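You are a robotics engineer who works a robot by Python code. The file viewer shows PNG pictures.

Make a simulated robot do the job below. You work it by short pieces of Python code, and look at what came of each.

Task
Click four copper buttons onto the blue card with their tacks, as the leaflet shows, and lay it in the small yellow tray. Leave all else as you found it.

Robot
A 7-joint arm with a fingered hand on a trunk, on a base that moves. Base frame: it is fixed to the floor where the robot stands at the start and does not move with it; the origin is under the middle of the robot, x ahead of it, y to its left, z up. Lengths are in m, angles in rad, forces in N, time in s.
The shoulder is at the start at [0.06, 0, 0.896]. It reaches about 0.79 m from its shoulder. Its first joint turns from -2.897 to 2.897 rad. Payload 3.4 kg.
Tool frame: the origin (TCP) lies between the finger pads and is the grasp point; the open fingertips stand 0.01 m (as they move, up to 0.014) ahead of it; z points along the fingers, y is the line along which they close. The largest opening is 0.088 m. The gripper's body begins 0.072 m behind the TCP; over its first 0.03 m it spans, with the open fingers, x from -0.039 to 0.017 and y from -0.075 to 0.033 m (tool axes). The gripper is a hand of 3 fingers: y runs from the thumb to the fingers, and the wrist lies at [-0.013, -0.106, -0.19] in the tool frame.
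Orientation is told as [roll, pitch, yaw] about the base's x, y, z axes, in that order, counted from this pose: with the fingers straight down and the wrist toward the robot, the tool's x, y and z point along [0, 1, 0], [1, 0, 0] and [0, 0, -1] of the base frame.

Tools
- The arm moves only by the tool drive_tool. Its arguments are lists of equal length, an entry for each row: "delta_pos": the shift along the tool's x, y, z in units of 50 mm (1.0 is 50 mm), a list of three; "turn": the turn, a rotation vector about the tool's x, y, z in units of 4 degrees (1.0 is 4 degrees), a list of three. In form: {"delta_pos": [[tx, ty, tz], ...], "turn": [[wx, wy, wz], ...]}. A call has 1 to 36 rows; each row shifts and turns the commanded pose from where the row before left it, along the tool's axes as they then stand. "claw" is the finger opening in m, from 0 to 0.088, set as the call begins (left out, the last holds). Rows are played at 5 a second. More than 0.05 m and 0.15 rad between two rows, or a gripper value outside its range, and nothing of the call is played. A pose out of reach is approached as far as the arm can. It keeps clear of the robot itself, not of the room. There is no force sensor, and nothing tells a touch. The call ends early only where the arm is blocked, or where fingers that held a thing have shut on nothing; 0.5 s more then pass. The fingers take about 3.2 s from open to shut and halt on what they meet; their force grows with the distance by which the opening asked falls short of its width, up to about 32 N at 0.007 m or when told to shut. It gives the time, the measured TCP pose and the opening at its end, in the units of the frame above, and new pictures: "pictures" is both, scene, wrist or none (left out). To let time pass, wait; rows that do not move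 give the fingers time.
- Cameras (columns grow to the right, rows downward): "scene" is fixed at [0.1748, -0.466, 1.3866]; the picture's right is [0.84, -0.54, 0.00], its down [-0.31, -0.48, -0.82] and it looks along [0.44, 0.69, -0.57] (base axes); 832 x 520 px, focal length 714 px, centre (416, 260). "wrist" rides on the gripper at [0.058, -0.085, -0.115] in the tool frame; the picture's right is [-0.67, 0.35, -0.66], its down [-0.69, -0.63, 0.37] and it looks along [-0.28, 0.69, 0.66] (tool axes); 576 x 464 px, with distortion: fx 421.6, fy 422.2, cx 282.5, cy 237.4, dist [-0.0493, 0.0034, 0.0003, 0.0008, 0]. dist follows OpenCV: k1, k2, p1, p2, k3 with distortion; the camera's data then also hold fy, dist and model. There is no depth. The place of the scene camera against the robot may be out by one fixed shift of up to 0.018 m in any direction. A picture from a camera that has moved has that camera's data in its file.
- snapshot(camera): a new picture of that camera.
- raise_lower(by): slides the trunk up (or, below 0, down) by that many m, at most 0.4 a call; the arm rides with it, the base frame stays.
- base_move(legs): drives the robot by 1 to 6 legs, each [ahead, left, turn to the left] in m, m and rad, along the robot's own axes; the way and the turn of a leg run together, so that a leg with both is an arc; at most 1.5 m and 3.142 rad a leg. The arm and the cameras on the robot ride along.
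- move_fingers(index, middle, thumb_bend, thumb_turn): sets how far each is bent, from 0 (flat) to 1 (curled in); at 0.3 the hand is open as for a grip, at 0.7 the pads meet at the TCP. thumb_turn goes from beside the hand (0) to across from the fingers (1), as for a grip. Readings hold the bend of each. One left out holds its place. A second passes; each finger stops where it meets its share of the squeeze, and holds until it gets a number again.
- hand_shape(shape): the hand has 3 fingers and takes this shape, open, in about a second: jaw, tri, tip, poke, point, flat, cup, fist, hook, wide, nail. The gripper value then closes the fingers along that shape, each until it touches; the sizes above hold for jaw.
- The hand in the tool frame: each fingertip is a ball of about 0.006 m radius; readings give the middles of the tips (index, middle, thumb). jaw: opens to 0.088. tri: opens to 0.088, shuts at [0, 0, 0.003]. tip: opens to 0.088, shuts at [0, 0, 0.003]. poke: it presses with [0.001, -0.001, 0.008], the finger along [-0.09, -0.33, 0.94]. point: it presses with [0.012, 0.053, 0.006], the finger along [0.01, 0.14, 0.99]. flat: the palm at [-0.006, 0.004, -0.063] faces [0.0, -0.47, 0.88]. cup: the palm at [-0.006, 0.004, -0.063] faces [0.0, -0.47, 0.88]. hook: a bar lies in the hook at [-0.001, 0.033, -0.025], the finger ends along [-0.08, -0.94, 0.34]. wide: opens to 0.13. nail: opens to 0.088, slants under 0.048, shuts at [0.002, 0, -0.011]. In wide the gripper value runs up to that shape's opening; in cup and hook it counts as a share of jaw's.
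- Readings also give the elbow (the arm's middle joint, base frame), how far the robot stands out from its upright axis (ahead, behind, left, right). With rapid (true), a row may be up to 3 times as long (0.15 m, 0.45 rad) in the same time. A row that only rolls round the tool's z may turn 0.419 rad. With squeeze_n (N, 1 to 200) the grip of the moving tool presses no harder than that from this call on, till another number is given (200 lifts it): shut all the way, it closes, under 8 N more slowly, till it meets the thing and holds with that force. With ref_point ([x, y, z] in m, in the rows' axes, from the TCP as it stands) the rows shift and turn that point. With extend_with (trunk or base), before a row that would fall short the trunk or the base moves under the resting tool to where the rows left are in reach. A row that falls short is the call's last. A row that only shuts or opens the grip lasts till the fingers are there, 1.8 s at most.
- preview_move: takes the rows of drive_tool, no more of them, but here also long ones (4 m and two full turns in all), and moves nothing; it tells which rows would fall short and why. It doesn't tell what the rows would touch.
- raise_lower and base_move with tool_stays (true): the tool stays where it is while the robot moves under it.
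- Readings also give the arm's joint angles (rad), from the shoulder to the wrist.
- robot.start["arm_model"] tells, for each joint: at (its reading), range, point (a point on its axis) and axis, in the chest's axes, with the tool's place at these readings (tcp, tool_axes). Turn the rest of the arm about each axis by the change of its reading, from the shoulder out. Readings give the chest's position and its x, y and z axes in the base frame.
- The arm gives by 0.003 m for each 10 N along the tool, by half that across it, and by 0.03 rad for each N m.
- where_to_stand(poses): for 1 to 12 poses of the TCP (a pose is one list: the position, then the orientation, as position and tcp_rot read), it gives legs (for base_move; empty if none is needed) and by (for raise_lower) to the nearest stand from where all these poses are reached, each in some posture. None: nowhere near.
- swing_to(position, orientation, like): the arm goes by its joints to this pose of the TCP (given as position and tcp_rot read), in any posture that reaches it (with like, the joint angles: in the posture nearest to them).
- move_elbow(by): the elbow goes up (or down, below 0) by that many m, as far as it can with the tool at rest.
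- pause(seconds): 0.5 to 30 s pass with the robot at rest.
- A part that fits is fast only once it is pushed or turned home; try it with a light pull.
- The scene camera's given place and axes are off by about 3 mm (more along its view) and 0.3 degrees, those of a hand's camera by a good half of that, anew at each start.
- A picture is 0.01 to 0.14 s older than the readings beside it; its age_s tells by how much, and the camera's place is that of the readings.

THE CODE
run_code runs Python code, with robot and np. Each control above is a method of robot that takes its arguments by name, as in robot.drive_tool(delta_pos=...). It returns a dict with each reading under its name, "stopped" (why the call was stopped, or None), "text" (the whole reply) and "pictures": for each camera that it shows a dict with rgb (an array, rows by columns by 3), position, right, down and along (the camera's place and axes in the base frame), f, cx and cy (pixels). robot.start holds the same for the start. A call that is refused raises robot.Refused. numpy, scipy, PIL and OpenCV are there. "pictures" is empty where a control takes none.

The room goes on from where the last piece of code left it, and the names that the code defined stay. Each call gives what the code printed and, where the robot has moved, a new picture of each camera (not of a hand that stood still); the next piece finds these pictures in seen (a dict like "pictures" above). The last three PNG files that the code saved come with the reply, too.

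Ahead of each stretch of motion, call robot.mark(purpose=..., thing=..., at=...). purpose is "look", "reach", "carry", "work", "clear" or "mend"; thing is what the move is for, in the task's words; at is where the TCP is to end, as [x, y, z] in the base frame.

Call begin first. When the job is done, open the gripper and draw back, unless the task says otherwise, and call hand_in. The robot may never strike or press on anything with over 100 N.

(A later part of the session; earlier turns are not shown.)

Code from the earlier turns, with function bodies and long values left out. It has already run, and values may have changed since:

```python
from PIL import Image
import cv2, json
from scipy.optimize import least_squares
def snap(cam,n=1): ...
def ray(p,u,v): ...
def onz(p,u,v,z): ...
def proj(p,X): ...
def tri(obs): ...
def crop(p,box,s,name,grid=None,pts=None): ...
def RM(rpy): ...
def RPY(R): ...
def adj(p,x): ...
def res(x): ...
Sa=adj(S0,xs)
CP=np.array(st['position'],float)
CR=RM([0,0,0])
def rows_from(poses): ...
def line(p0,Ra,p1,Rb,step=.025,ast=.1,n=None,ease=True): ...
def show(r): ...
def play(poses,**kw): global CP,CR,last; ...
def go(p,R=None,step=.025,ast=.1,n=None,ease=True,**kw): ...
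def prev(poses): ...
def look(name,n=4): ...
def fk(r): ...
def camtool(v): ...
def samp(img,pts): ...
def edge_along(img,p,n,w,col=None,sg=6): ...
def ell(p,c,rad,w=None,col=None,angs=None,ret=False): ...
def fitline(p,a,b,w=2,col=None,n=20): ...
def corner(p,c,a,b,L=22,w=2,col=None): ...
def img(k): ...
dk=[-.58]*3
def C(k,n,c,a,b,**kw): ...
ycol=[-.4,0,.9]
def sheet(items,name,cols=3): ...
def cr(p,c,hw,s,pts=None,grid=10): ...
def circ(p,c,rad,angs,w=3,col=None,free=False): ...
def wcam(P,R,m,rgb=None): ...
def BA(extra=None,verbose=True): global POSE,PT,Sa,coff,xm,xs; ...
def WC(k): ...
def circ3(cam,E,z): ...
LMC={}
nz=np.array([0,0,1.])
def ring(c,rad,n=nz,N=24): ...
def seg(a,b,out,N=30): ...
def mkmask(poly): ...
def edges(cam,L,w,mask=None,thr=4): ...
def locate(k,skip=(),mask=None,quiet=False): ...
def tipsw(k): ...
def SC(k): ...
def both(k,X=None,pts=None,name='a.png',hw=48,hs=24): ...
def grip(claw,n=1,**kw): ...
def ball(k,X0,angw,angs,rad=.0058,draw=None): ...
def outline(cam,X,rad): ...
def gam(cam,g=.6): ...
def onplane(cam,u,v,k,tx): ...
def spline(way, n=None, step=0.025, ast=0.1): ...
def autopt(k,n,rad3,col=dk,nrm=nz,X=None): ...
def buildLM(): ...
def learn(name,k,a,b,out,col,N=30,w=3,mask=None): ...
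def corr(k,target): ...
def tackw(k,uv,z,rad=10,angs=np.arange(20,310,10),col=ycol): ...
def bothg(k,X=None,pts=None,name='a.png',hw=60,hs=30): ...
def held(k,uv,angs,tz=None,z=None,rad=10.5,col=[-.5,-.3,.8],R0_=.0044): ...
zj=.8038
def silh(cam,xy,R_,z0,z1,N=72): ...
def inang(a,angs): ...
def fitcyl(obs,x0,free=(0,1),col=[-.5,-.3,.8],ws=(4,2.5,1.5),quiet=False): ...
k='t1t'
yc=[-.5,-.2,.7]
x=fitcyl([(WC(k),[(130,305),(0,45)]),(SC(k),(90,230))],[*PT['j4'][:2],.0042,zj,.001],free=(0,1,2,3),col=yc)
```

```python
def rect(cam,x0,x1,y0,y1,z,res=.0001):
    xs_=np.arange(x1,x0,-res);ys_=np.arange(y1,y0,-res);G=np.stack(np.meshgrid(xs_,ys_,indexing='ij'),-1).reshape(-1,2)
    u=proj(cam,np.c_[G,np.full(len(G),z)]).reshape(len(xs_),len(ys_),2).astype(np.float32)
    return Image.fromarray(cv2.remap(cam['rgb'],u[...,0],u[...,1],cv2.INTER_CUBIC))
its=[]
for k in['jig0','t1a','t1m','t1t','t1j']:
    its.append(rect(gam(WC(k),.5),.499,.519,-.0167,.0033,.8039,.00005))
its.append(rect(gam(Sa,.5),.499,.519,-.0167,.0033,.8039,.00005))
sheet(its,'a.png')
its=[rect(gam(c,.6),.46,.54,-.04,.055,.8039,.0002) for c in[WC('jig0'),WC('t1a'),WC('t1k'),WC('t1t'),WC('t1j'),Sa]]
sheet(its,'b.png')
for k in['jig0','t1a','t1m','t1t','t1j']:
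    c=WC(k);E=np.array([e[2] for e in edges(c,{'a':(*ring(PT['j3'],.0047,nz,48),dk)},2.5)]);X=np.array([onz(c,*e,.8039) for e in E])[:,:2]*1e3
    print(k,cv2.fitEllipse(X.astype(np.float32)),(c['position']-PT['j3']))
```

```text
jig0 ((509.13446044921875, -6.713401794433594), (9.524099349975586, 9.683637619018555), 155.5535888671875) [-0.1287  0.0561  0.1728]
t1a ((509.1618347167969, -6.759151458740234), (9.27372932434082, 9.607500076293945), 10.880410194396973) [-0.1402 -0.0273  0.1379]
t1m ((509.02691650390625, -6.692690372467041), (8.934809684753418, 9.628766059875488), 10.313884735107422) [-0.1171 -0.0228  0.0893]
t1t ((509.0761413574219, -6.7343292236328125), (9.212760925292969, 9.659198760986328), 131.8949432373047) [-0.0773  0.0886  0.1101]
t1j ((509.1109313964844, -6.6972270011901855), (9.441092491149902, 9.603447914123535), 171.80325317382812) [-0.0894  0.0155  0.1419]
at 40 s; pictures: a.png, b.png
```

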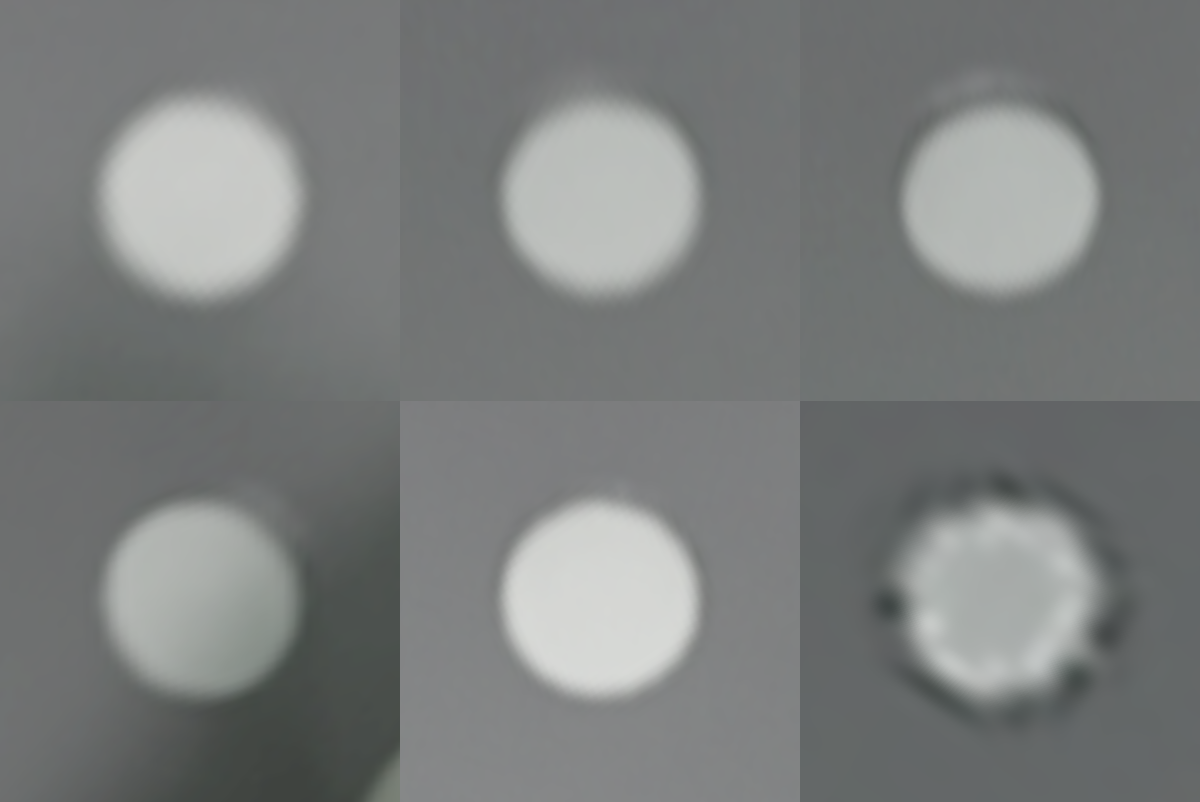

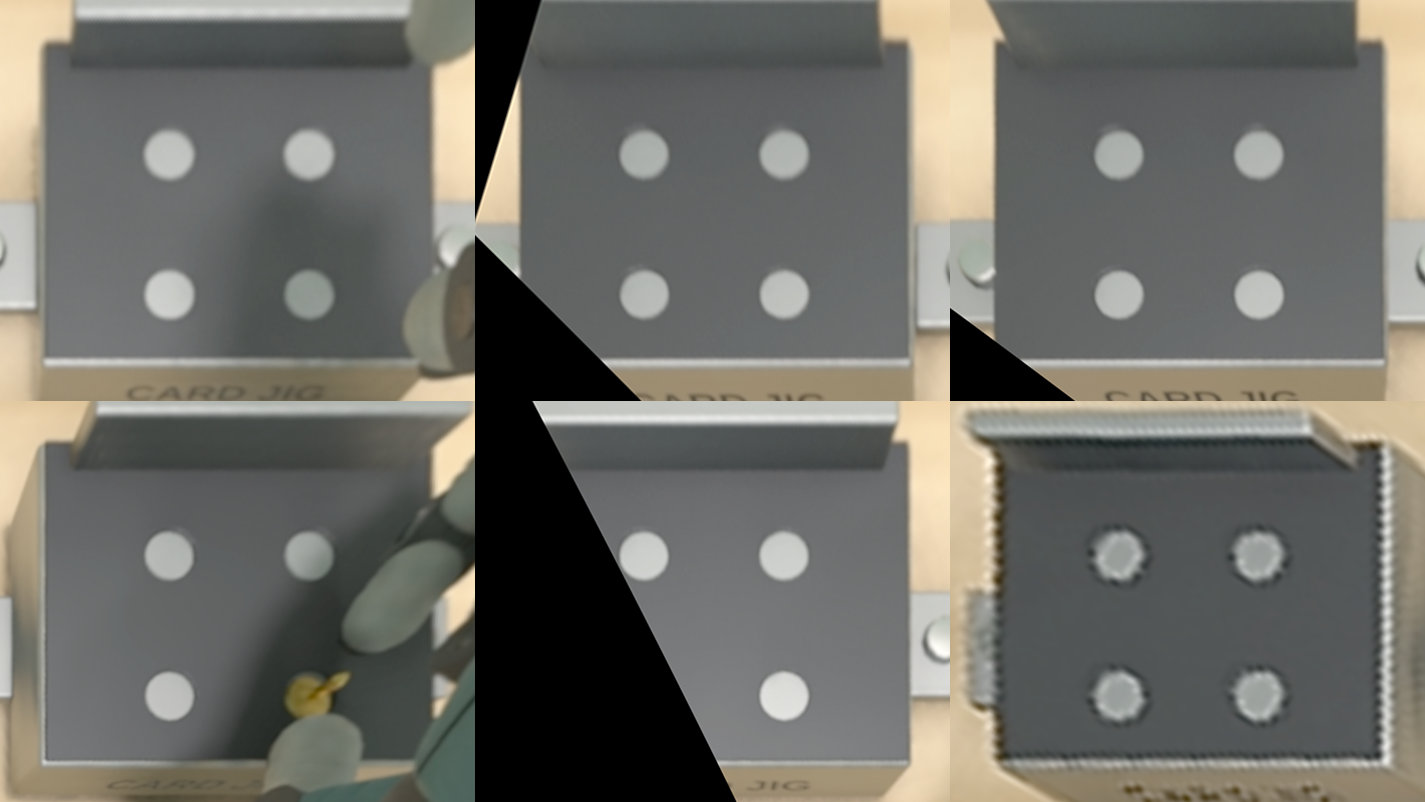

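```python
robot.mark(purpose='work',thing='first tack',at=(POSE['t1t'][0]+CR@[0,.0063,0]).tolist())
r=go(CP+CR@[.0005,.006,-.0003],n=4)
k='t1u';look(k,8);locate(k,skip=['j4'])
x=fitcyl([(WC(k),[(170,295)])],[*PT['j4'][:2],.0042,zj,.001],col=yc);print((x[:2]-PT['j4'][:2])*1e3)
print(POSE['t1t'][1].T@(POSE[k][0]-POSE['t1t'][0]))
bothg(k,X=PT['j4'],pts=[PT['j4']+[0,0,.001],PT['j4']+[0,0,.0085]],hw=36,hs=16)
```

```text
t 41.4 pos [0.4861, -0.014, 0.7982] rot [-0.006, -0.002, -0.499] open 0.0169 stop None 
  cmd [ 0.4874 -0.0102  0.798 ] [ 0.   0.  -0.5] tips [[0.0018, 0.0151, -0.0099], [-0.0073, -0.0033, -0.0392], [0.0022, -0.0152, -0.0126]] bend [0.72, 0.93, 0.5, 1.0] 
  q [-0.19, 0.105, -0.112, 2.124, -0.782, 0.478, 1.206]
t1u P [ 0.4854 -0.0133  0.7988] rpy [-0.0052 -0.0032 -0.4991] -cmd [-2.016  -3.0599  0.8524] -read [-0.6892  0.747   0.6299] sd [0.07 0.07 0.1 ] n 216 med 0.16767201795580264 ['f3', 'j1', 'j2', 'j3', 'la', 'lb', 'lc', 'ld', 'mleft', 'mright', 's1', 't2']
cyl [481.53  -6.81   4.2  803.8    1.  ] med 0.09 26
[ 0.4435 -0.0742]
[ 0.0001  0.0057 -0.0005]
at 41 s; pictures: scene, wrist, a.png
```

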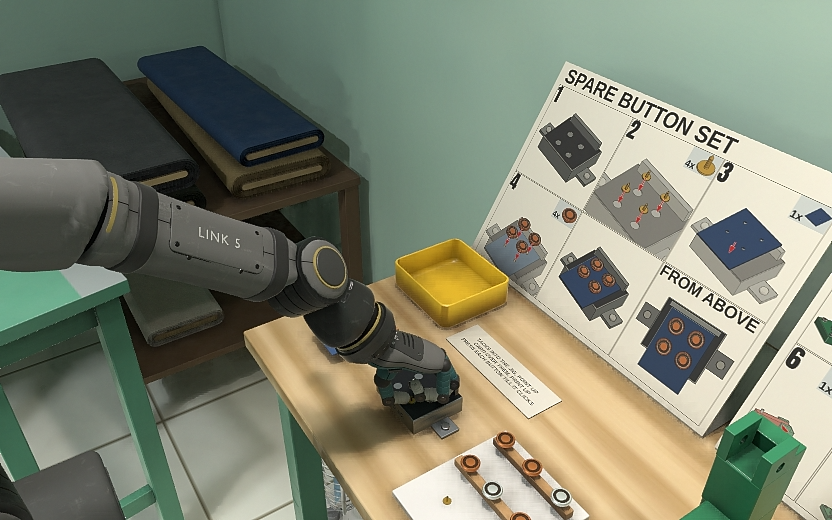

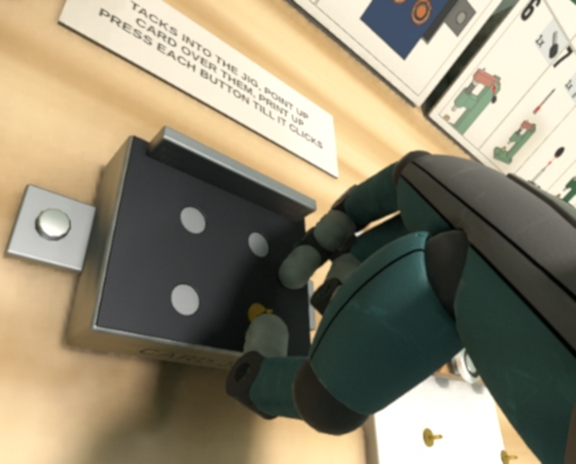

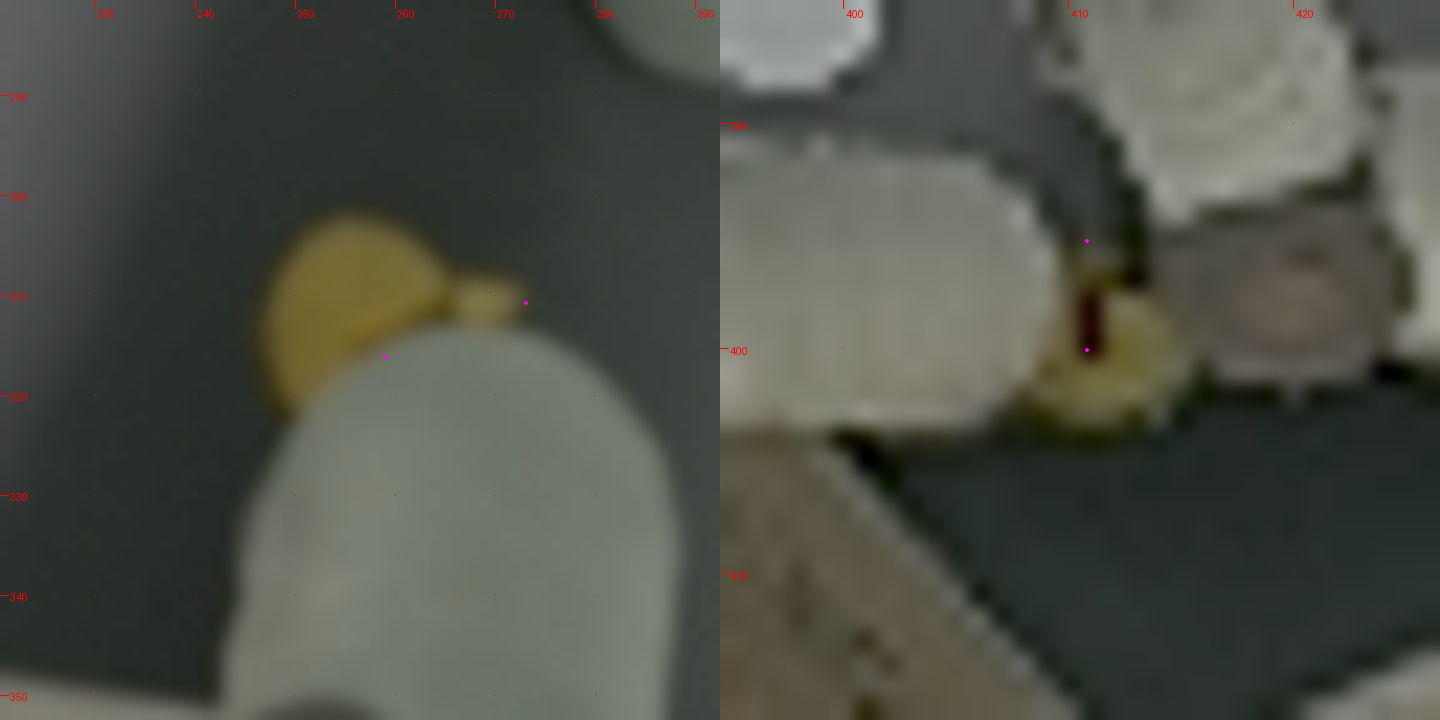

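```python
LMC.pop('j4');LMC['mat_t2']=LMC.pop('t2')
GN=np.array([.0015,-.0015,0])
T2=np.array([.4459,-.1259,.79]);R2=RM([0,0,-1.35]);ZG=.7832
tg=np.r_[T2[:2],ZG]-R2@GN
robot.mark(purpose='reach',thing='second tack',at=tg.tolist())
c=tg-np.array([-.0004,-.0025,.001])
r=play(spline([(CP+CR@[0,-.002,-.005],CR,1.5),(CP+CR@[0,-.003,-.018],CR,1.5),(np.r_[c[:2]+[.004,.012],.814],RM([0,0,-1.28])),(c+[0,0,.008],R2,3)]))
k='t2a';look(k);locate(k);print('tack in tool',POSE[k][1].T@(T2-POSE[k][0])*1e3)
bothg(k,X=T2)
crop(SC(k),(385,365,445,415),14,'b.png',pts=proj(Sa,[PT['j4'],PT['j4']+[0,0,.0085]]))
```

```text
t 45.4 pos [0.4441, -0.1293, 0.7893] rot [0.003, -0.002, -1.35] open 0.0179 stop None 
  cmd [ 0.4452 -0.1252  0.7902] [ 0.    0.   -1.35] tips [[0.002, 0.0149, -0.0105], [-0.0073, -0.0033, -0.0392], [0.0022, -0.0152, -0.0126]] bend [0.72, 0.93, 0.5, 1.0] 
  q [-0.129, 0.197, -0.225, 2.044, -0.791, 0.857, 1.785]
t2a P [ 0.4435 -0.1285  0.7899] rpy [ 0.0025 -0.0024 -1.353 ] -cmd [-1.6257 -3.2671 -0.2791] -read [-0.5608  0.8408  0.6209] sd [0.03 0.06 0.08] n 219 med 0.2768276990444879 ['b1', 'b2', 'b3', 'b4', 'mat_t2', 'mfar', 'mleft', 'mnear', 'mright', 's1', 's2']
tack in tool [ 2.8583 -1.9883 -0.0767]
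at 45 s; pictures: scene, wrist, a.png, b.png
```

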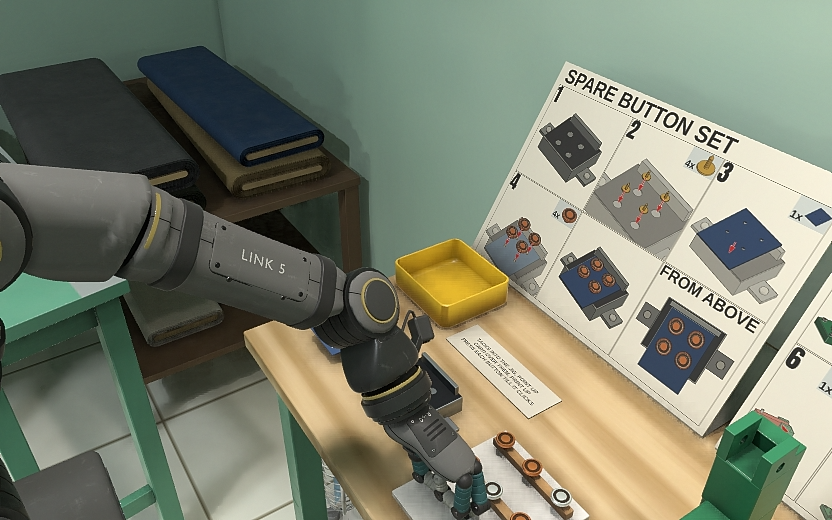

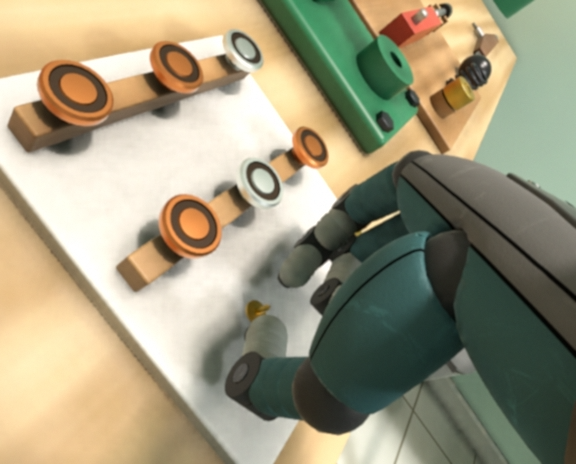

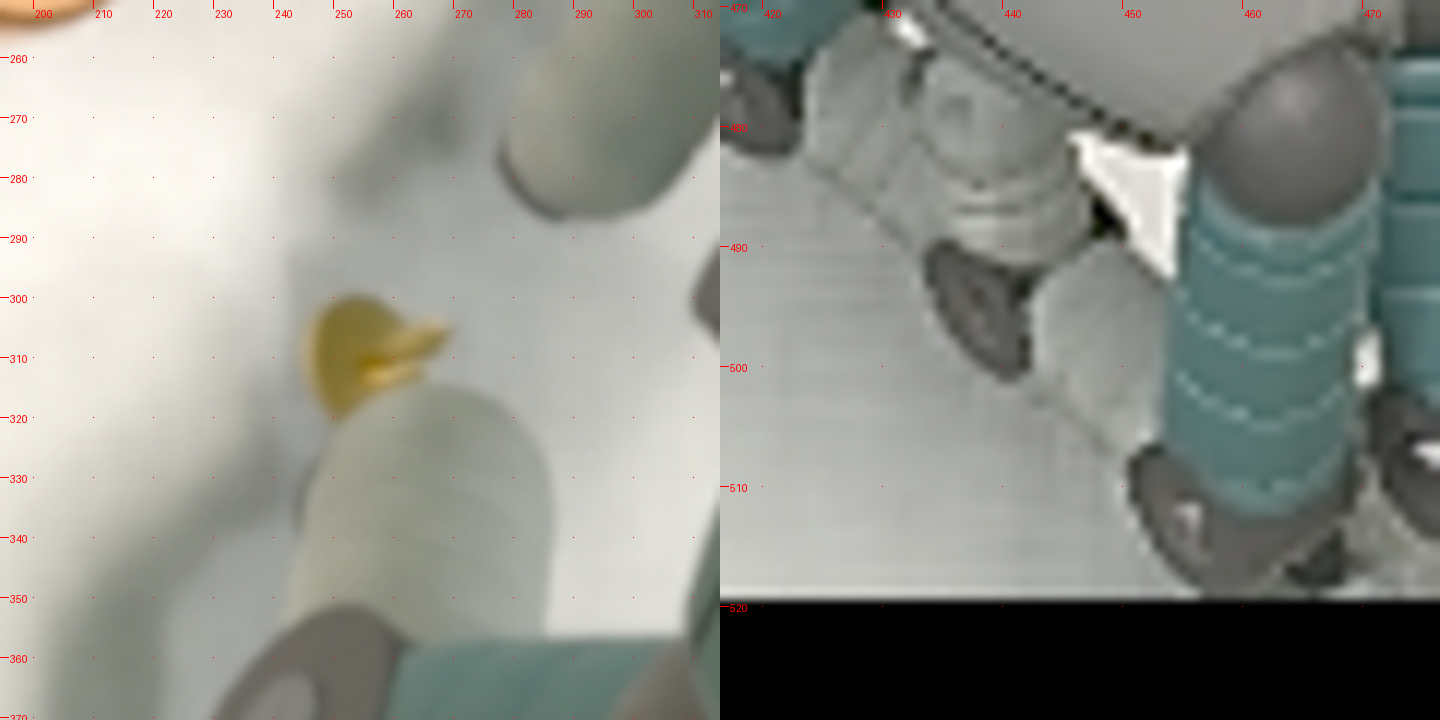

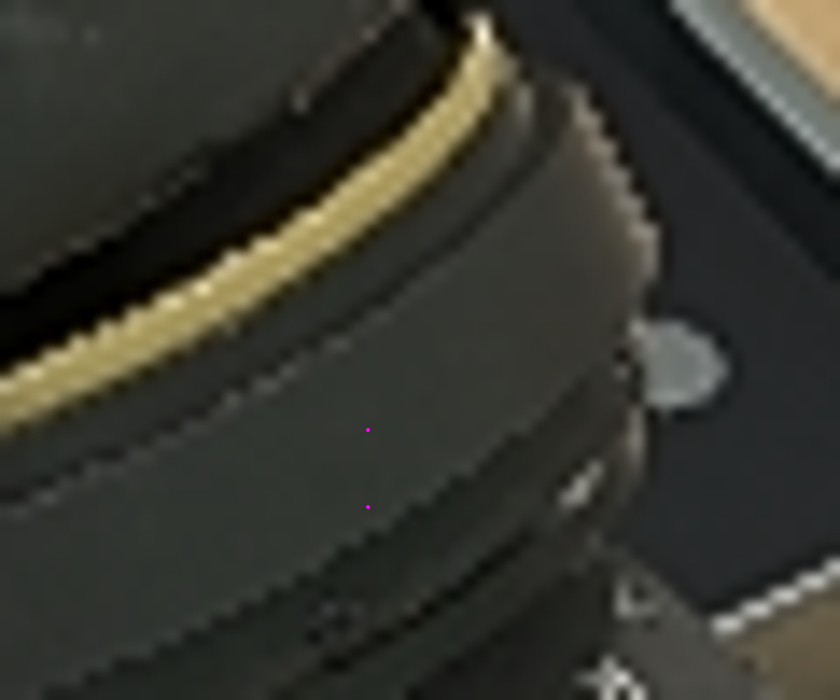

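```python
def intool(k,X): return POSE[k][1].T@(X-POSE[k][0])*1e3
r=go(np.r_[(CP+CR@[.0014,-.0003,0])[:2],.7823],n=3)
k='t2b';look(k);locate(k);e=intool(k,T2);print('tack in tool',e)
if abs(e[0]-1.6)<.8 and abs(e[1]+1)<2 and -7.3<e[2]<-6.2:
    r=grip(.0015,squeeze_n=3)
    k='t2c';look(k);locate(k,skip=['mat_t2'])
    x=fitcyl([(WC(k),[(170,290)])],[*T2[:2],.0043,.7893,.001],col=yc);print(intool(k,np.r_[x[:2],.79]))
bothg(k,X=T2)
```

```text
t 46.5 pos [0.4446, -0.1273, 0.7827] rot [0.003, -0.002, -1.35] open 0.018 stop None 
  cmd [ 0.4465 -0.1246  0.7823] [ 0.    0.   -1.35] tips [[0.002, 0.014, -0.0103], [-0.0073, -0.0033, -0.0392], [0.0022, -0.0152, -0.0126]] bend [0.72, 0.93, 0.5, 1.0] 
  q [-0.131, 0.216, -0.225, 2.046, -0.799, 0.843, 1.805]
t2b P [ 0.445  -0.1275  0.7834] rpy [ 0.0025 -0.0031 -1.3526] -cmd [-1.451  -2.8993  1.1237] -read [ 0.4142 -0.1921  0.7237] sd [0.03 0.07 0.08] n 209 med 0.22494890002221873 ['b1', 'b2', 'b3', 'b4', 'mfar', 'mleft', 'mnear', 'mright', 's1', 's2']
tack in tool [ 1.2258 -1.3425 -6.5774]
t 47.9 pos [0.4448, -0.1299, 0.7837] rot [0.003, -0.002, -1.352] open 0.0034 stop None 
  cmd [ 0.4465 -0.1246  0.7823] [ 0.    0.   -1.35] tips [[0.0038, 0.0065, -0.0107], [-0.0076, -0.0028, -0.0422], [0.0022, -0.0099, -0.0113]] bend [0.75, 0.95, 0.5, 1.0] 
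  q [-0.131, 0.218, -0.225, 2.042, -0.798, 0.843, 1.803]
t2c P [ 0.4454 -0.1281  0.7838] rpy [ 0.0032 -0.003  -1.3533] -cmd [-1.0708 -3.4589  1.4873] -read [0.5944 1.8484 0.0873] sd [0.03 0.07 0.08] n 209 med 0.26387883704468224 ['b1', 'b2', 'b3', 'b4', 'mfar', 'mleft', 'mnear', 'mright', 's1', 's2']
cyl [ 447.05 -125.54    4.3   789.3     1.  ] med 0.22 25
[ 2.1804 -2.0745 -6.2121]
at 48 s; pictures: scene, wrist, a.png
```

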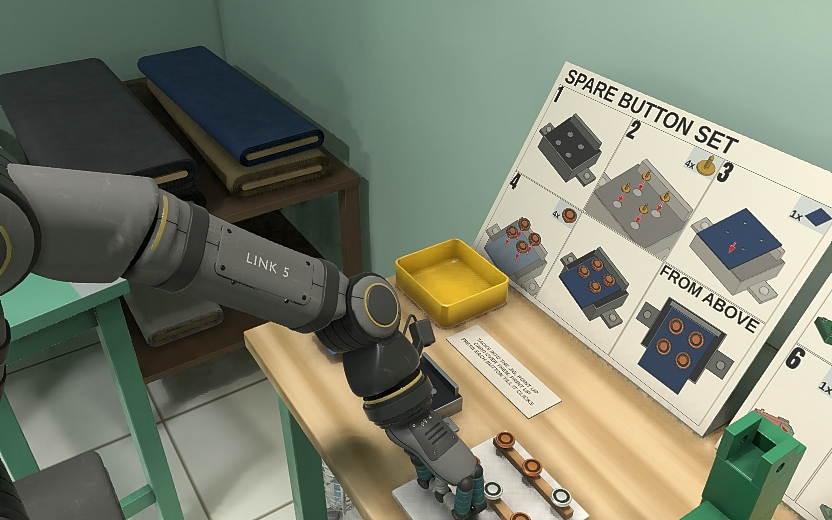

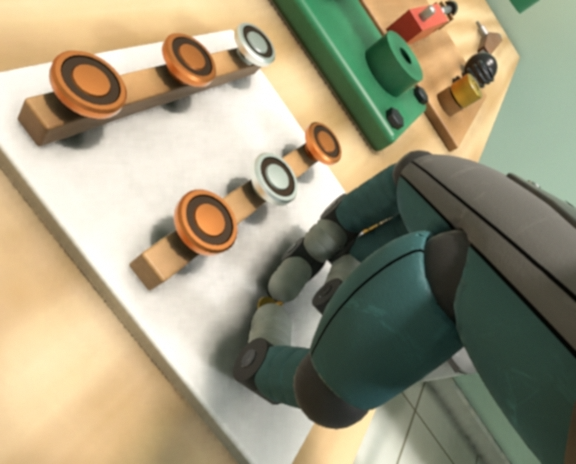

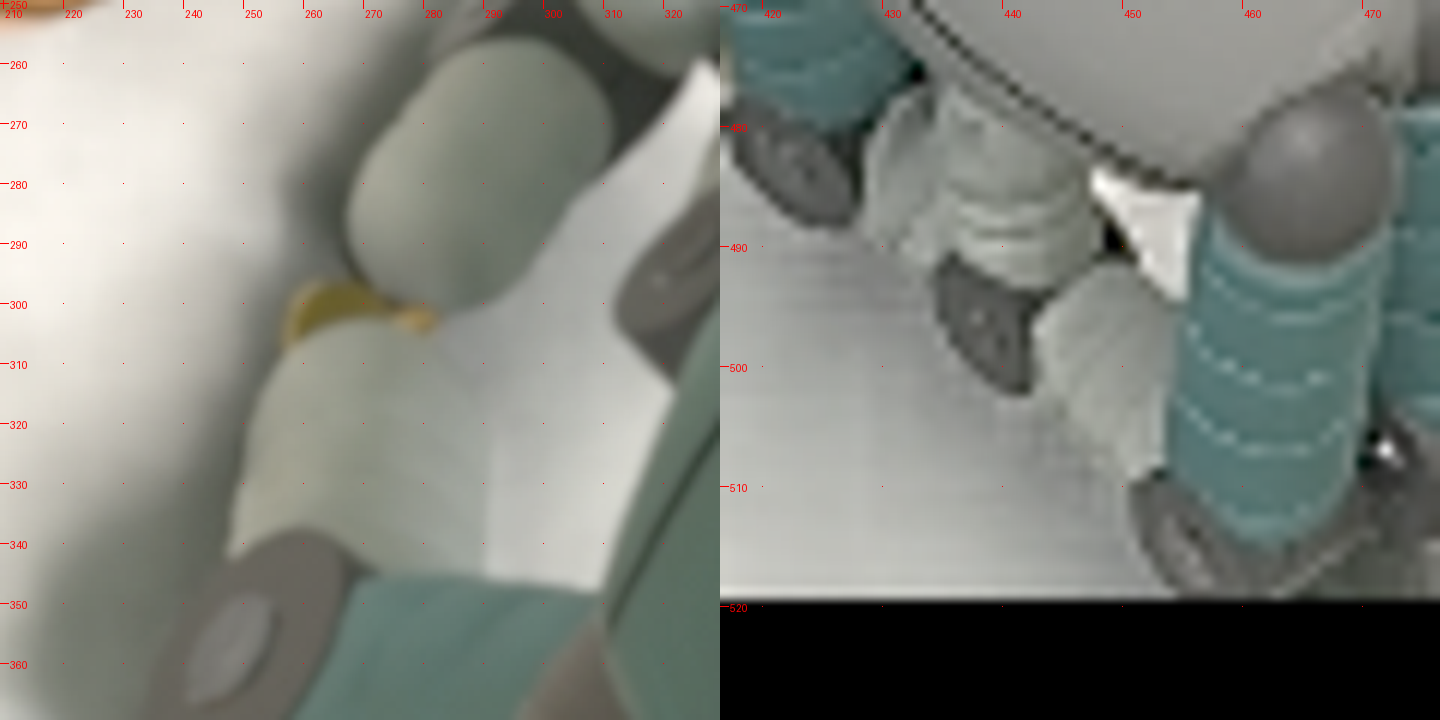

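```python
LMC.pop('mat_t2')
ztop=.8049
H=POSE[k][1].T@(np.r_[x[:2],.7893]-POSE[k][0]);print(H)
Rp=RM([0,0,-1.4]);OFF=np.array([-.001,-.0028,.0005])
tg=np.r_[PT['j2'][:2],ztop+.003]-Rp@H
robot.mark(purpose='carry',thing='second tack',at=(tg-[0,0,.003]).tolist())
c=tg-OFF
r=play(spline([(CP+[0,0,.008],CR,2.5),(CP+[0.002,0.004,.033],CR,2),(np.r_[c[:2]+[-.004,-.008],.82],Rp),(c+[0,0,.008],Rp,1.5),(c,Rp,2)]))
def heldc(k,H,z0=None,angs=[(175,285)]):
    P,R=POSE[k];X=P+R@H
    x=fitcyl([(WC(k),angs)],[*X[:2],.0043,X[2] if z0 is None else z0,.001],col=yc,ws=(3,2,1.5));X=np.r_[x[:2],x[3]];print('in tool',intool(k,X));return X
k='t2d';look(k);locate(k,skip=['j2'])
X=heldc(k,H);print('err',(X-np.r_[PT['j2'][:2],ztop])*1e3)
bothg(k,pts=ring(X,.0043)[0])
```

```text
[ 0.0022 -0.0021 -0.0055]
t 51.6 pos [0.5075, 0.0191, 0.8021] rot [-0.001, -0.003, -1.395] open 0.002 stop None 
  cmd [0.5083 0.0217 0.8019] [ 0.   0.  -1.4] tips [[0.0038, 0.0056, -0.0096], [-0.007, -0.0027, -0.0436], [0.0022, -0.0099, -0.0113]] bend [0.75, 0.97, 0.5, 1.0] 
  q [-0.346, 0.459, -0.079, 1.623, -0.654, 1.216, 1.951]
t2d P [0.5069 0.0191 0.8027] rpy [-0.005  -0.0011 -1.3948] -cmd [-1.349  -2.5442  0.8511] -read [-0.594   0.0279  0.6391] sd [0.08 0.23 0.24] n 181 med 0.09498503961846942 ['b2', 'b3', 'la', 'lb', 'ld', 'mfar', 'mleft', 'mright', 's2']
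cyl [508.72  21.33   4.3  808.24   1.  ] med 0.21 23
in tool [ 2.1459 -1.8394 -5.5116]
err [-0.3259  0.0368  3.3379]
at 52 s; pictures: scene, wrist, a.png
```

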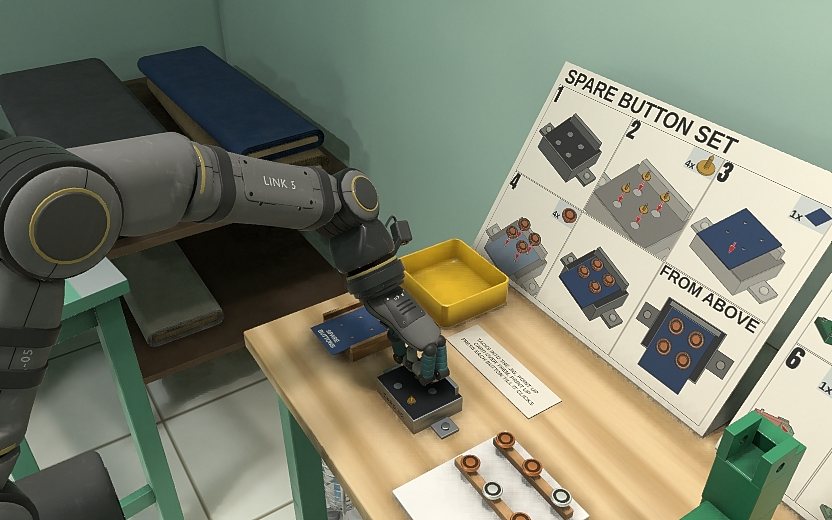

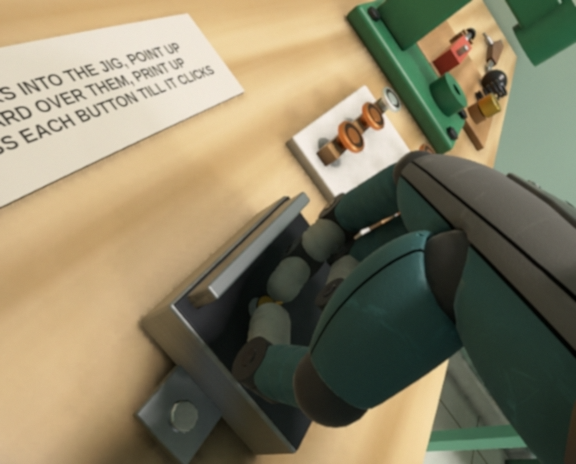

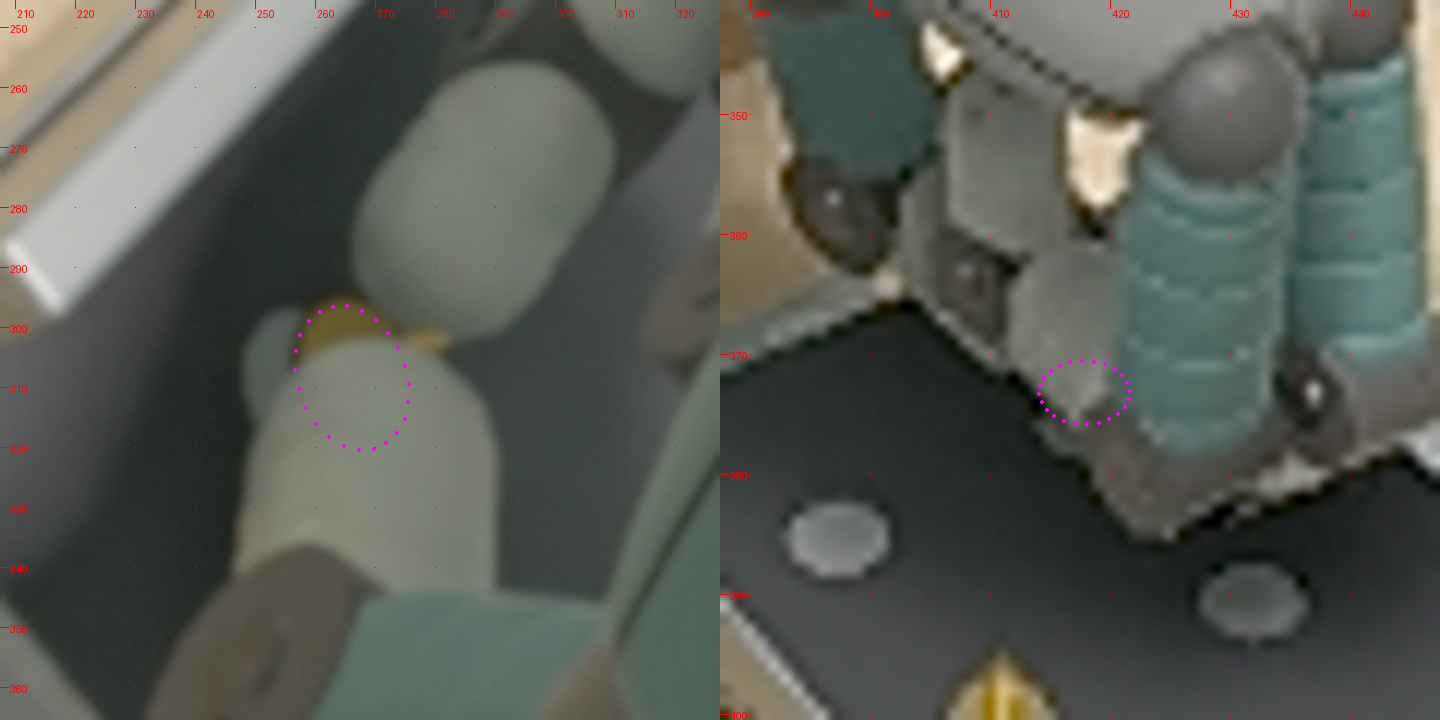

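```python
def seatfit(k,n,angs=[(160,265)]):
    x=fitcyl([(WC(k),angs)],[*PT[n][:2],.00475,PT[n][2],0],col=dk,ws=(2.5,1.5),quiet=True);print('seat resid',(x[:2]-PT[n][:2])*1e3)
seatfit('t2d','j2')
br=[.58]*3
learn('jl','t1t',(.469,.0457,ztop),(.525,.0457,ztop),[0,1,0],br,N=24)
learn('jf','t1a',(.4685,.02,ztop),(.4685,-.031,ztop),[-1,0,0],br,N=24)
locate('t2d',skip=['j2']);X=heldc('t2d',H);print('err',(X-np.r_[PT['j2'][:2],ztop])*1e3)
d=np.r_[PT['j2'][:2],ztop]-X
r=go(CP+d+[0,0,-.0003],n=2)
k='t2e';look(k);locate(k,skip=['j2'])
X=heldc(k,H);e=(X-np.r_[PT['j2'][:2],ztop])*1e3;print('err',e)
bothg(k,pts=ring(PT['j2'],.0048)[0])
if np.hypot(*e[:2])<.7 and e[2]<.7:
    robot.mark(purpose='clear',thing='second tack',at=(POSE[k][0]+[0,0,.02]).tolist())
    r=grip(.014)
    k='t2f';look(k);locate(k,skip=['j2'])
    x=fitcyl([(WC(k),[(150,300)])],[*PT['j2'][:2],.0042,zj,.001],col=yc);print((x[:2]-PT['j2'][:2])*1e3)
    bothg(k,X=PT['j2'],pts=[PT['j2']+[0,0,.001],PT['j2']+[0,0,.0085]],hw=36,hs=30,name='b.png')
```

```text
seat resid [-0.0093 -0.3932]
jl [0.469  0.0464 0.8049] [0.525  0.0464 0.8049] 80 0.016506452556916986
jf [0.4675 0.02   0.8049] [ 0.4676 -0.031   0.8049] 80 0.008333813394957387
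t2d P [0.5069 0.019  0.8028] rpy [-0.0052 -0.0007 -1.3947] -cmd [-1.348  -2.6268  0.8942] -read [-0.593  -0.0547  0.6821] sd [0.08 0.17 0.23] n 196 med 0.10146397215516063 ['b2', 'b3', 'jl', 'la', 'lb', 'ld', 'mfar', 'mleft', 'mright', 's2']
cyl [508.73  21.24   4.3  808.28   1.  ] med 0.21 23
in tool [ 2.1463 -1.8401 -5.5117]
err [-0.3231 -0.0473  3.3814]
t 52.2 pos [0.5071, 0.0188, 0.7977] rot [-0.002, -0.001, -1.4] open 0.0023 stop None 
  cmd [0.5086 0.0217 0.7982] [ 0.   0.  -1.4] tips [[0.0038, 0.0056, -0.0096], [-0.007, -0.0027, -0.0436], [0.0022, -0.0099, -0.0113]] bend [0.75, 0.97, 0.5, 1.0] 
  q [-0.347, 0.471, -0.08, 1.618, -0.654, 1.216, 1.962]
t2e P [0.5077 0.0197 0.7998] rpy [-0.0051 -0.001  -1.4023] -cmd [-0.8984 -2.0265  1.5474] -read [0.5798 0.8929 2.054 ] sd [0.08 0.17 0.23] n 202 med 0.1043030764708395 ['b2', 'b3', 'b4', 'jl', 'la', 'lb', 'ld', 'mfar', 'mleft', 'mright', 's2']
cyl [509.62  21.96   4.3  805.25   1.  ] med 0.14 22
in tool [ 2.2668 -1.9034 -5.5124]
err [0.5738 0.6706 0.3528]
at 52 s; pictures: scene, wrist, a.png
```

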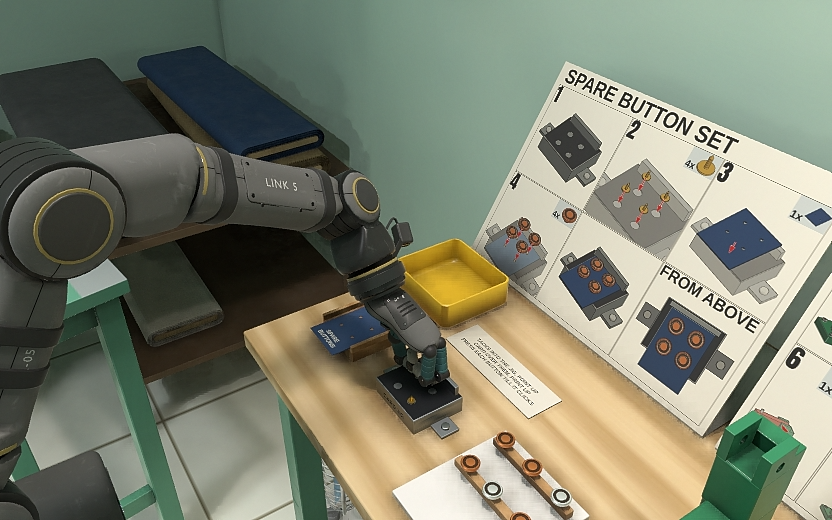

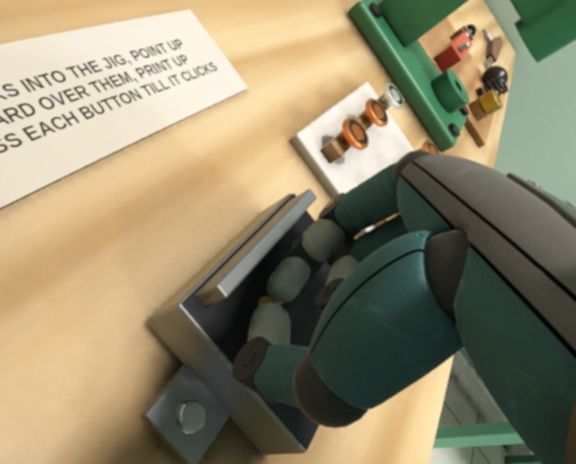

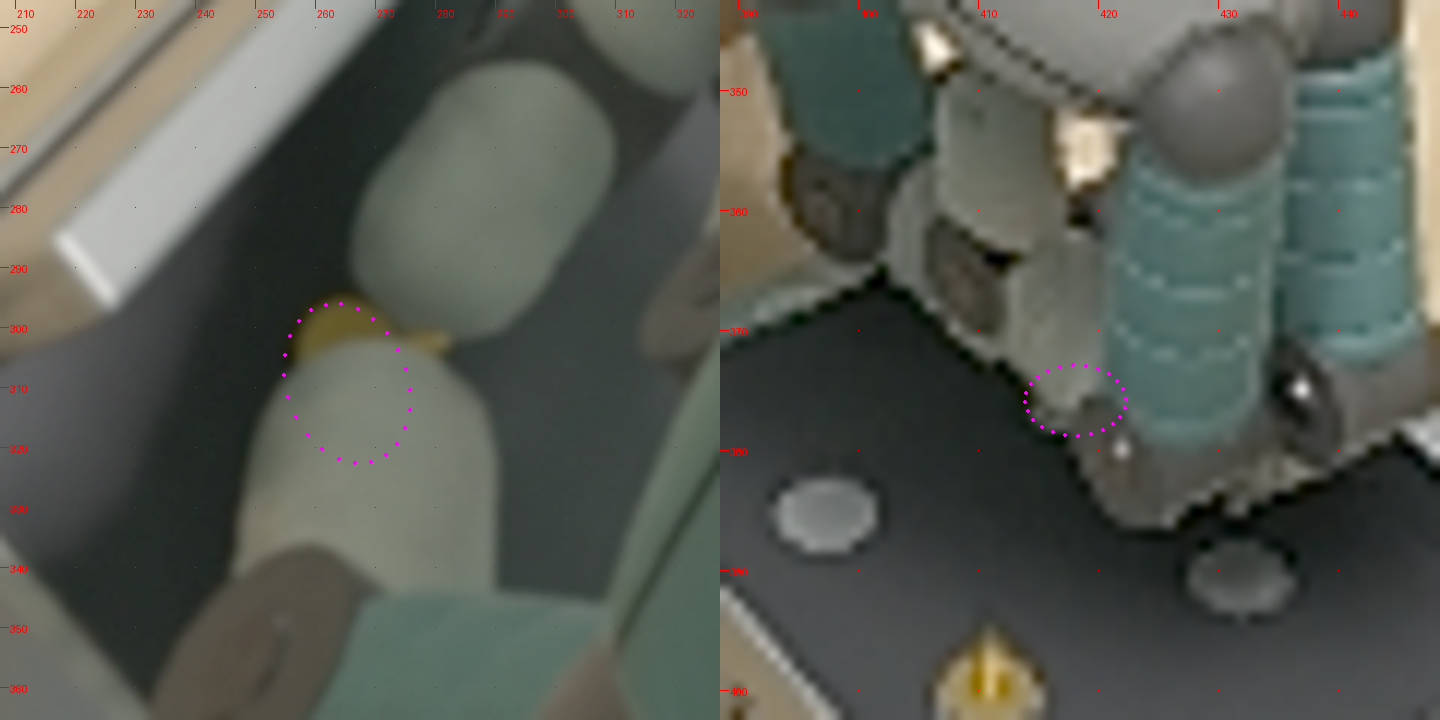

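```python
r=go(CP+[-.0007,-.001,-.0002],n=2)
k='t2e2';look(k);locate(k,skip=['j2'])
X=heldc(k,H);e=(X-np.r_[PT['j2'][:2],ztop])*1e3;print('err',e)
bothg(k,pts=ring(PT['j2'],.0048)[0])
if np.hypot(*e[:2])<.7 and e[2]<.7:
    robot.mark(purpose='clear',thing='second tack',at=(POSE[k][0]+[0,0,.02]).tolist())
    r=grip(.014)
    k='t2f';look(k);locate(k,skip=['j2'])
    x=fitcyl([(WC(k),[(150,300)])],[*PT['j2'][:2],.0042,zj,.001],col=yc);print((x[:2]-PT['j2'][:2])*1e3)
    bothg(k,X=PT['j2'],pts=[PT['j2']+[0,0,.001],PT['j2']+[0,0,.0085]],hw=36,hs=30,name='b.png')
```

```text
t 52.9 pos [0.5074, 0.0191, 0.7999] rot [-0.002, -0.001, -1.404] open 0.0021 stop None 
  cmd [0.5079 0.0207 0.798 ] [ 0.   0.  -1.4] tips [[0.0038, 0.0056, -0.0096], [-0.007, -0.0027, -0.0436], [0.0022, -0.0099, -0.0113]] bend [0.75, 0.97, 0.5, 1.0] 
  q [-0.346, 0.466, -0.08, 1.625, -0.654, 1.213, 1.963]
t2e2 P [0.5067 0.0188 0.7997] rpy [-0.0051 -0.0001 -1.403 ] -cmd [-1.1598 -1.9396  1.7187] -read [-0.6817 -0.3202 -0.1748] sd [0.08 0.16 0.22] n 203 med 0.10422726220322882 ['b2', 'b3', 'b4', 'jl', 'la', 'lb', 'ld', 'mfar', 'mleft', 'mright', 's2']
cyl [508.71  20.98   4.3  805.23   1.  ] med 0.14 22
in tool [ 2.3065 -1.8371 -5.5127]
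err [-0.3355 -0.3073  0.326 ]
t 54.6 pos [0.5059, 0.0195, 0.7973] rot [-0.002, -0.001, -1.404] open 0.0158 stop None 
  cmd [0.5079 0.0207 0.798 ] [ 0.   0.  -1.4] tips [[0.0026, 0.0116, -0.0104], [-0.0078, -0.0038, -0.0424], [0.0021, -0.0157, -0.0122]] bend [0.73, 0.95, 0.5, 1.0] 
  q [-0.347, 0.466, -0.08, 1.628, -0.654, 1.211, 1.963]
t2f P [0.5061 0.0186 0.7986] rpy [-0.0058 -0.0007 -1.4032] -cmd [-1.7581 -2.1635  0.5799] -read [ 0.22   -0.944   1.2865] sd [0.08 0.17 0.22] n 201 med 0.11022441770274809 ['b2', 'b3', 'b4', 'jl', 'la', 'lb', 'ld', 'mfar', 'mleft', 'mright', 's2']
cyl [508.5   20.32   4.2  803.8    1.  ] med 0.17 31
[-0.5477 -0.9691]
at 55 s; pictures: scene, wrist, a.png, b.png
```

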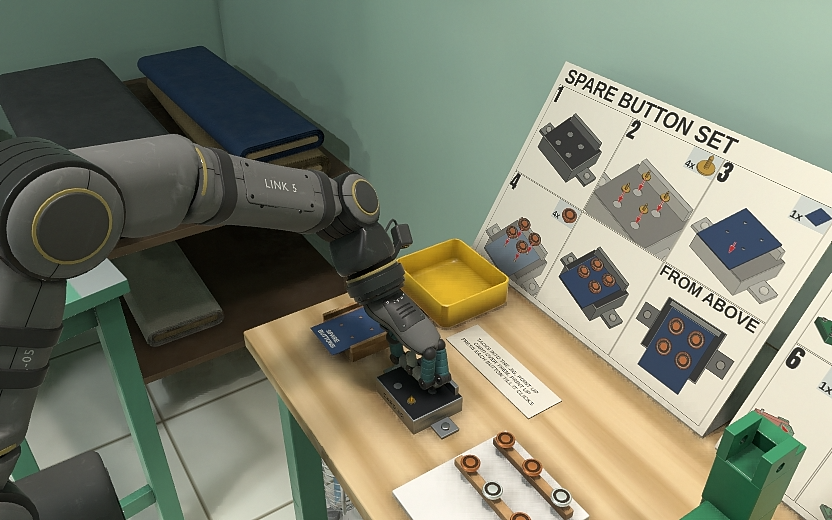

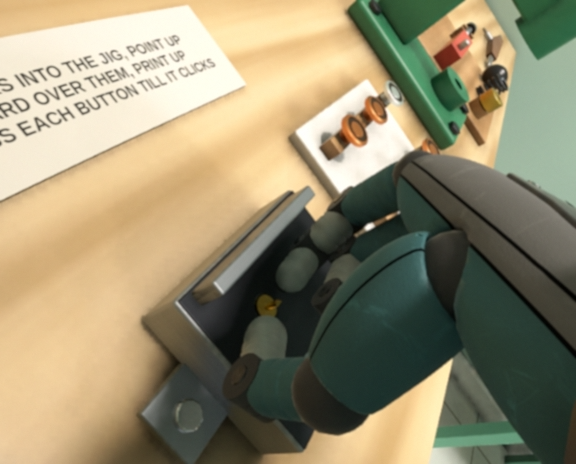

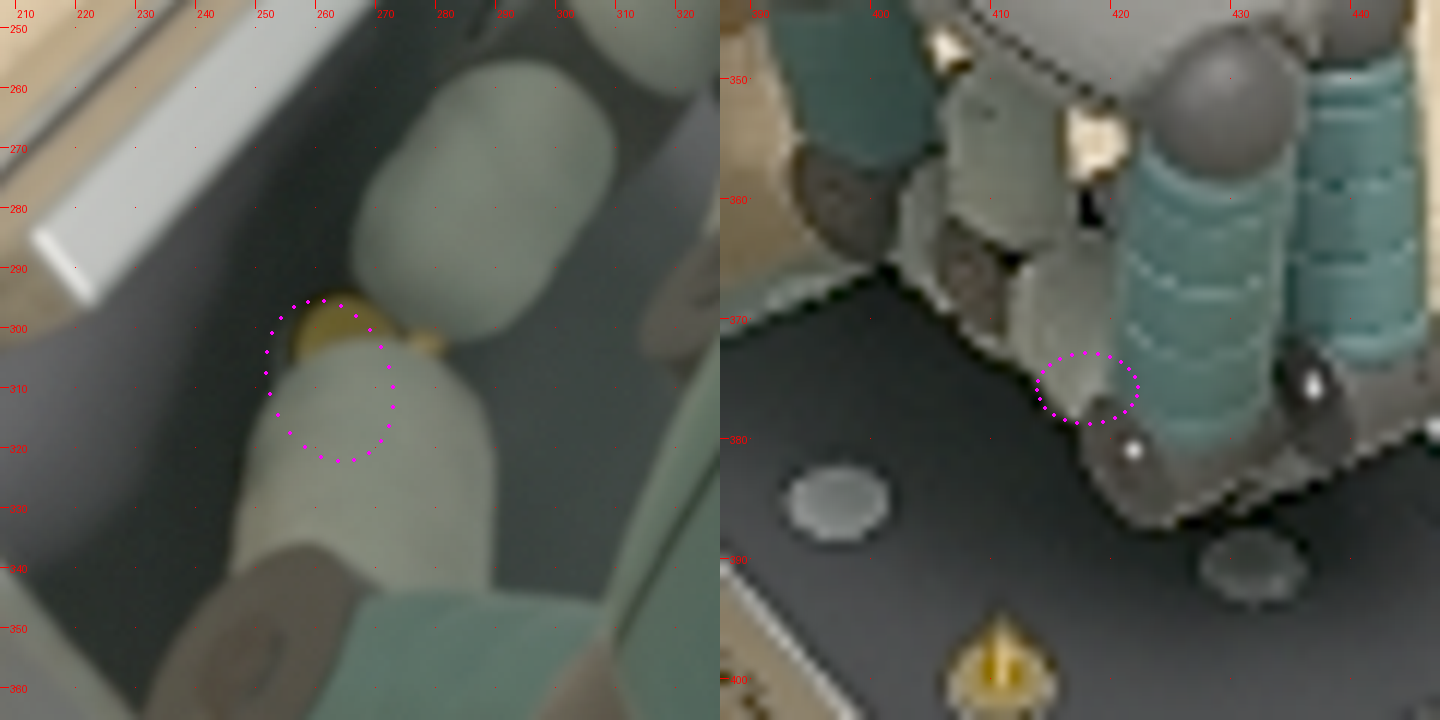

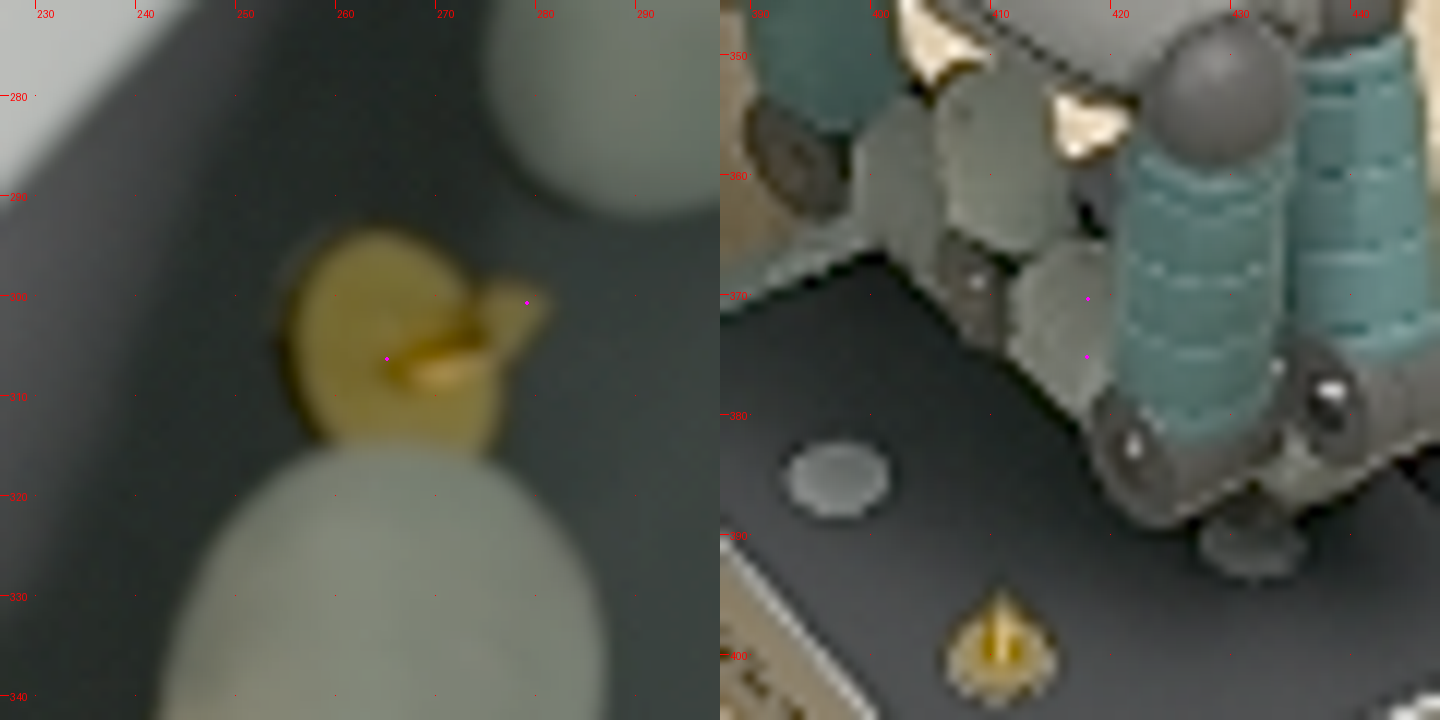

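```python
r=go(CP+[0,0,.021],n=3)
k='t2g';look(k,8);locate(k,skip=['j2'])
def tackcheck(k,n,wangs=[(20,310)],sc=True):
    obs=([(WC(k),wangs)] if wangs else [])+([(SC(k),[(-50,230)])] if sc else [])
    for o in obs:
        x=fitcyl([o],[*PT[n][:2],.0042,zj,.001],col=yc if 'dist' in o[0] else dk,quiet=True);print(n,'wrist' if 'dist' in o[0] else 'scene',((x[:2]-PT[n][:2])*1e3).round(2))
tackcheck(k,'j2',[(110,310)]);tackcheck(k,'j4',None)
bothg(k,X=PT['j2'],pts=[PT[n]+[0,0,z] for n in('j2','j4') for z in(.001,.0085)],hw=36,hs=30,name='b.png')
```

```text
t 55.7 pos [0.506, 0.0189, 0.8173] rot [-0.002, -0.001, -1.404] open 0.0151 stop None 
  cmd [0.5079 0.0207 0.819 ] [ 0.   0.  -1.4] tips [[0.0016, 0.0137, -0.0112], [-0.0067, -0.0029, -0.0401], [0.0017, -0.0136, -0.0108]] bend [0.72, 0.93, 0.5, 1.0] 
  q [-0.346, 0.438, -0.08, 1.6, -0.646, 1.255, 1.929]
t2g P [0.5067 0.0184 0.8186] rpy [-0.0053 -0.0004 -1.4034] -cmd [-1.2059 -2.3028 -0.4173] -read [ 0.6722 -0.4834  1.2893] sd [0.09 0.14 0.24] n 205 med 0.10001109868262428 ['b2', 'b3', 'j3', 'jl', 'la', 'lb', 'ld', 'mfar', 'mleft', 'mright', 's2']
j2 wrist [-0.49 -0.78]
j2 scene [-0.16 -0.04]
j4 scene [0.29 0.31]
at 56 s; pictures: scene, wrist, b.png
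```

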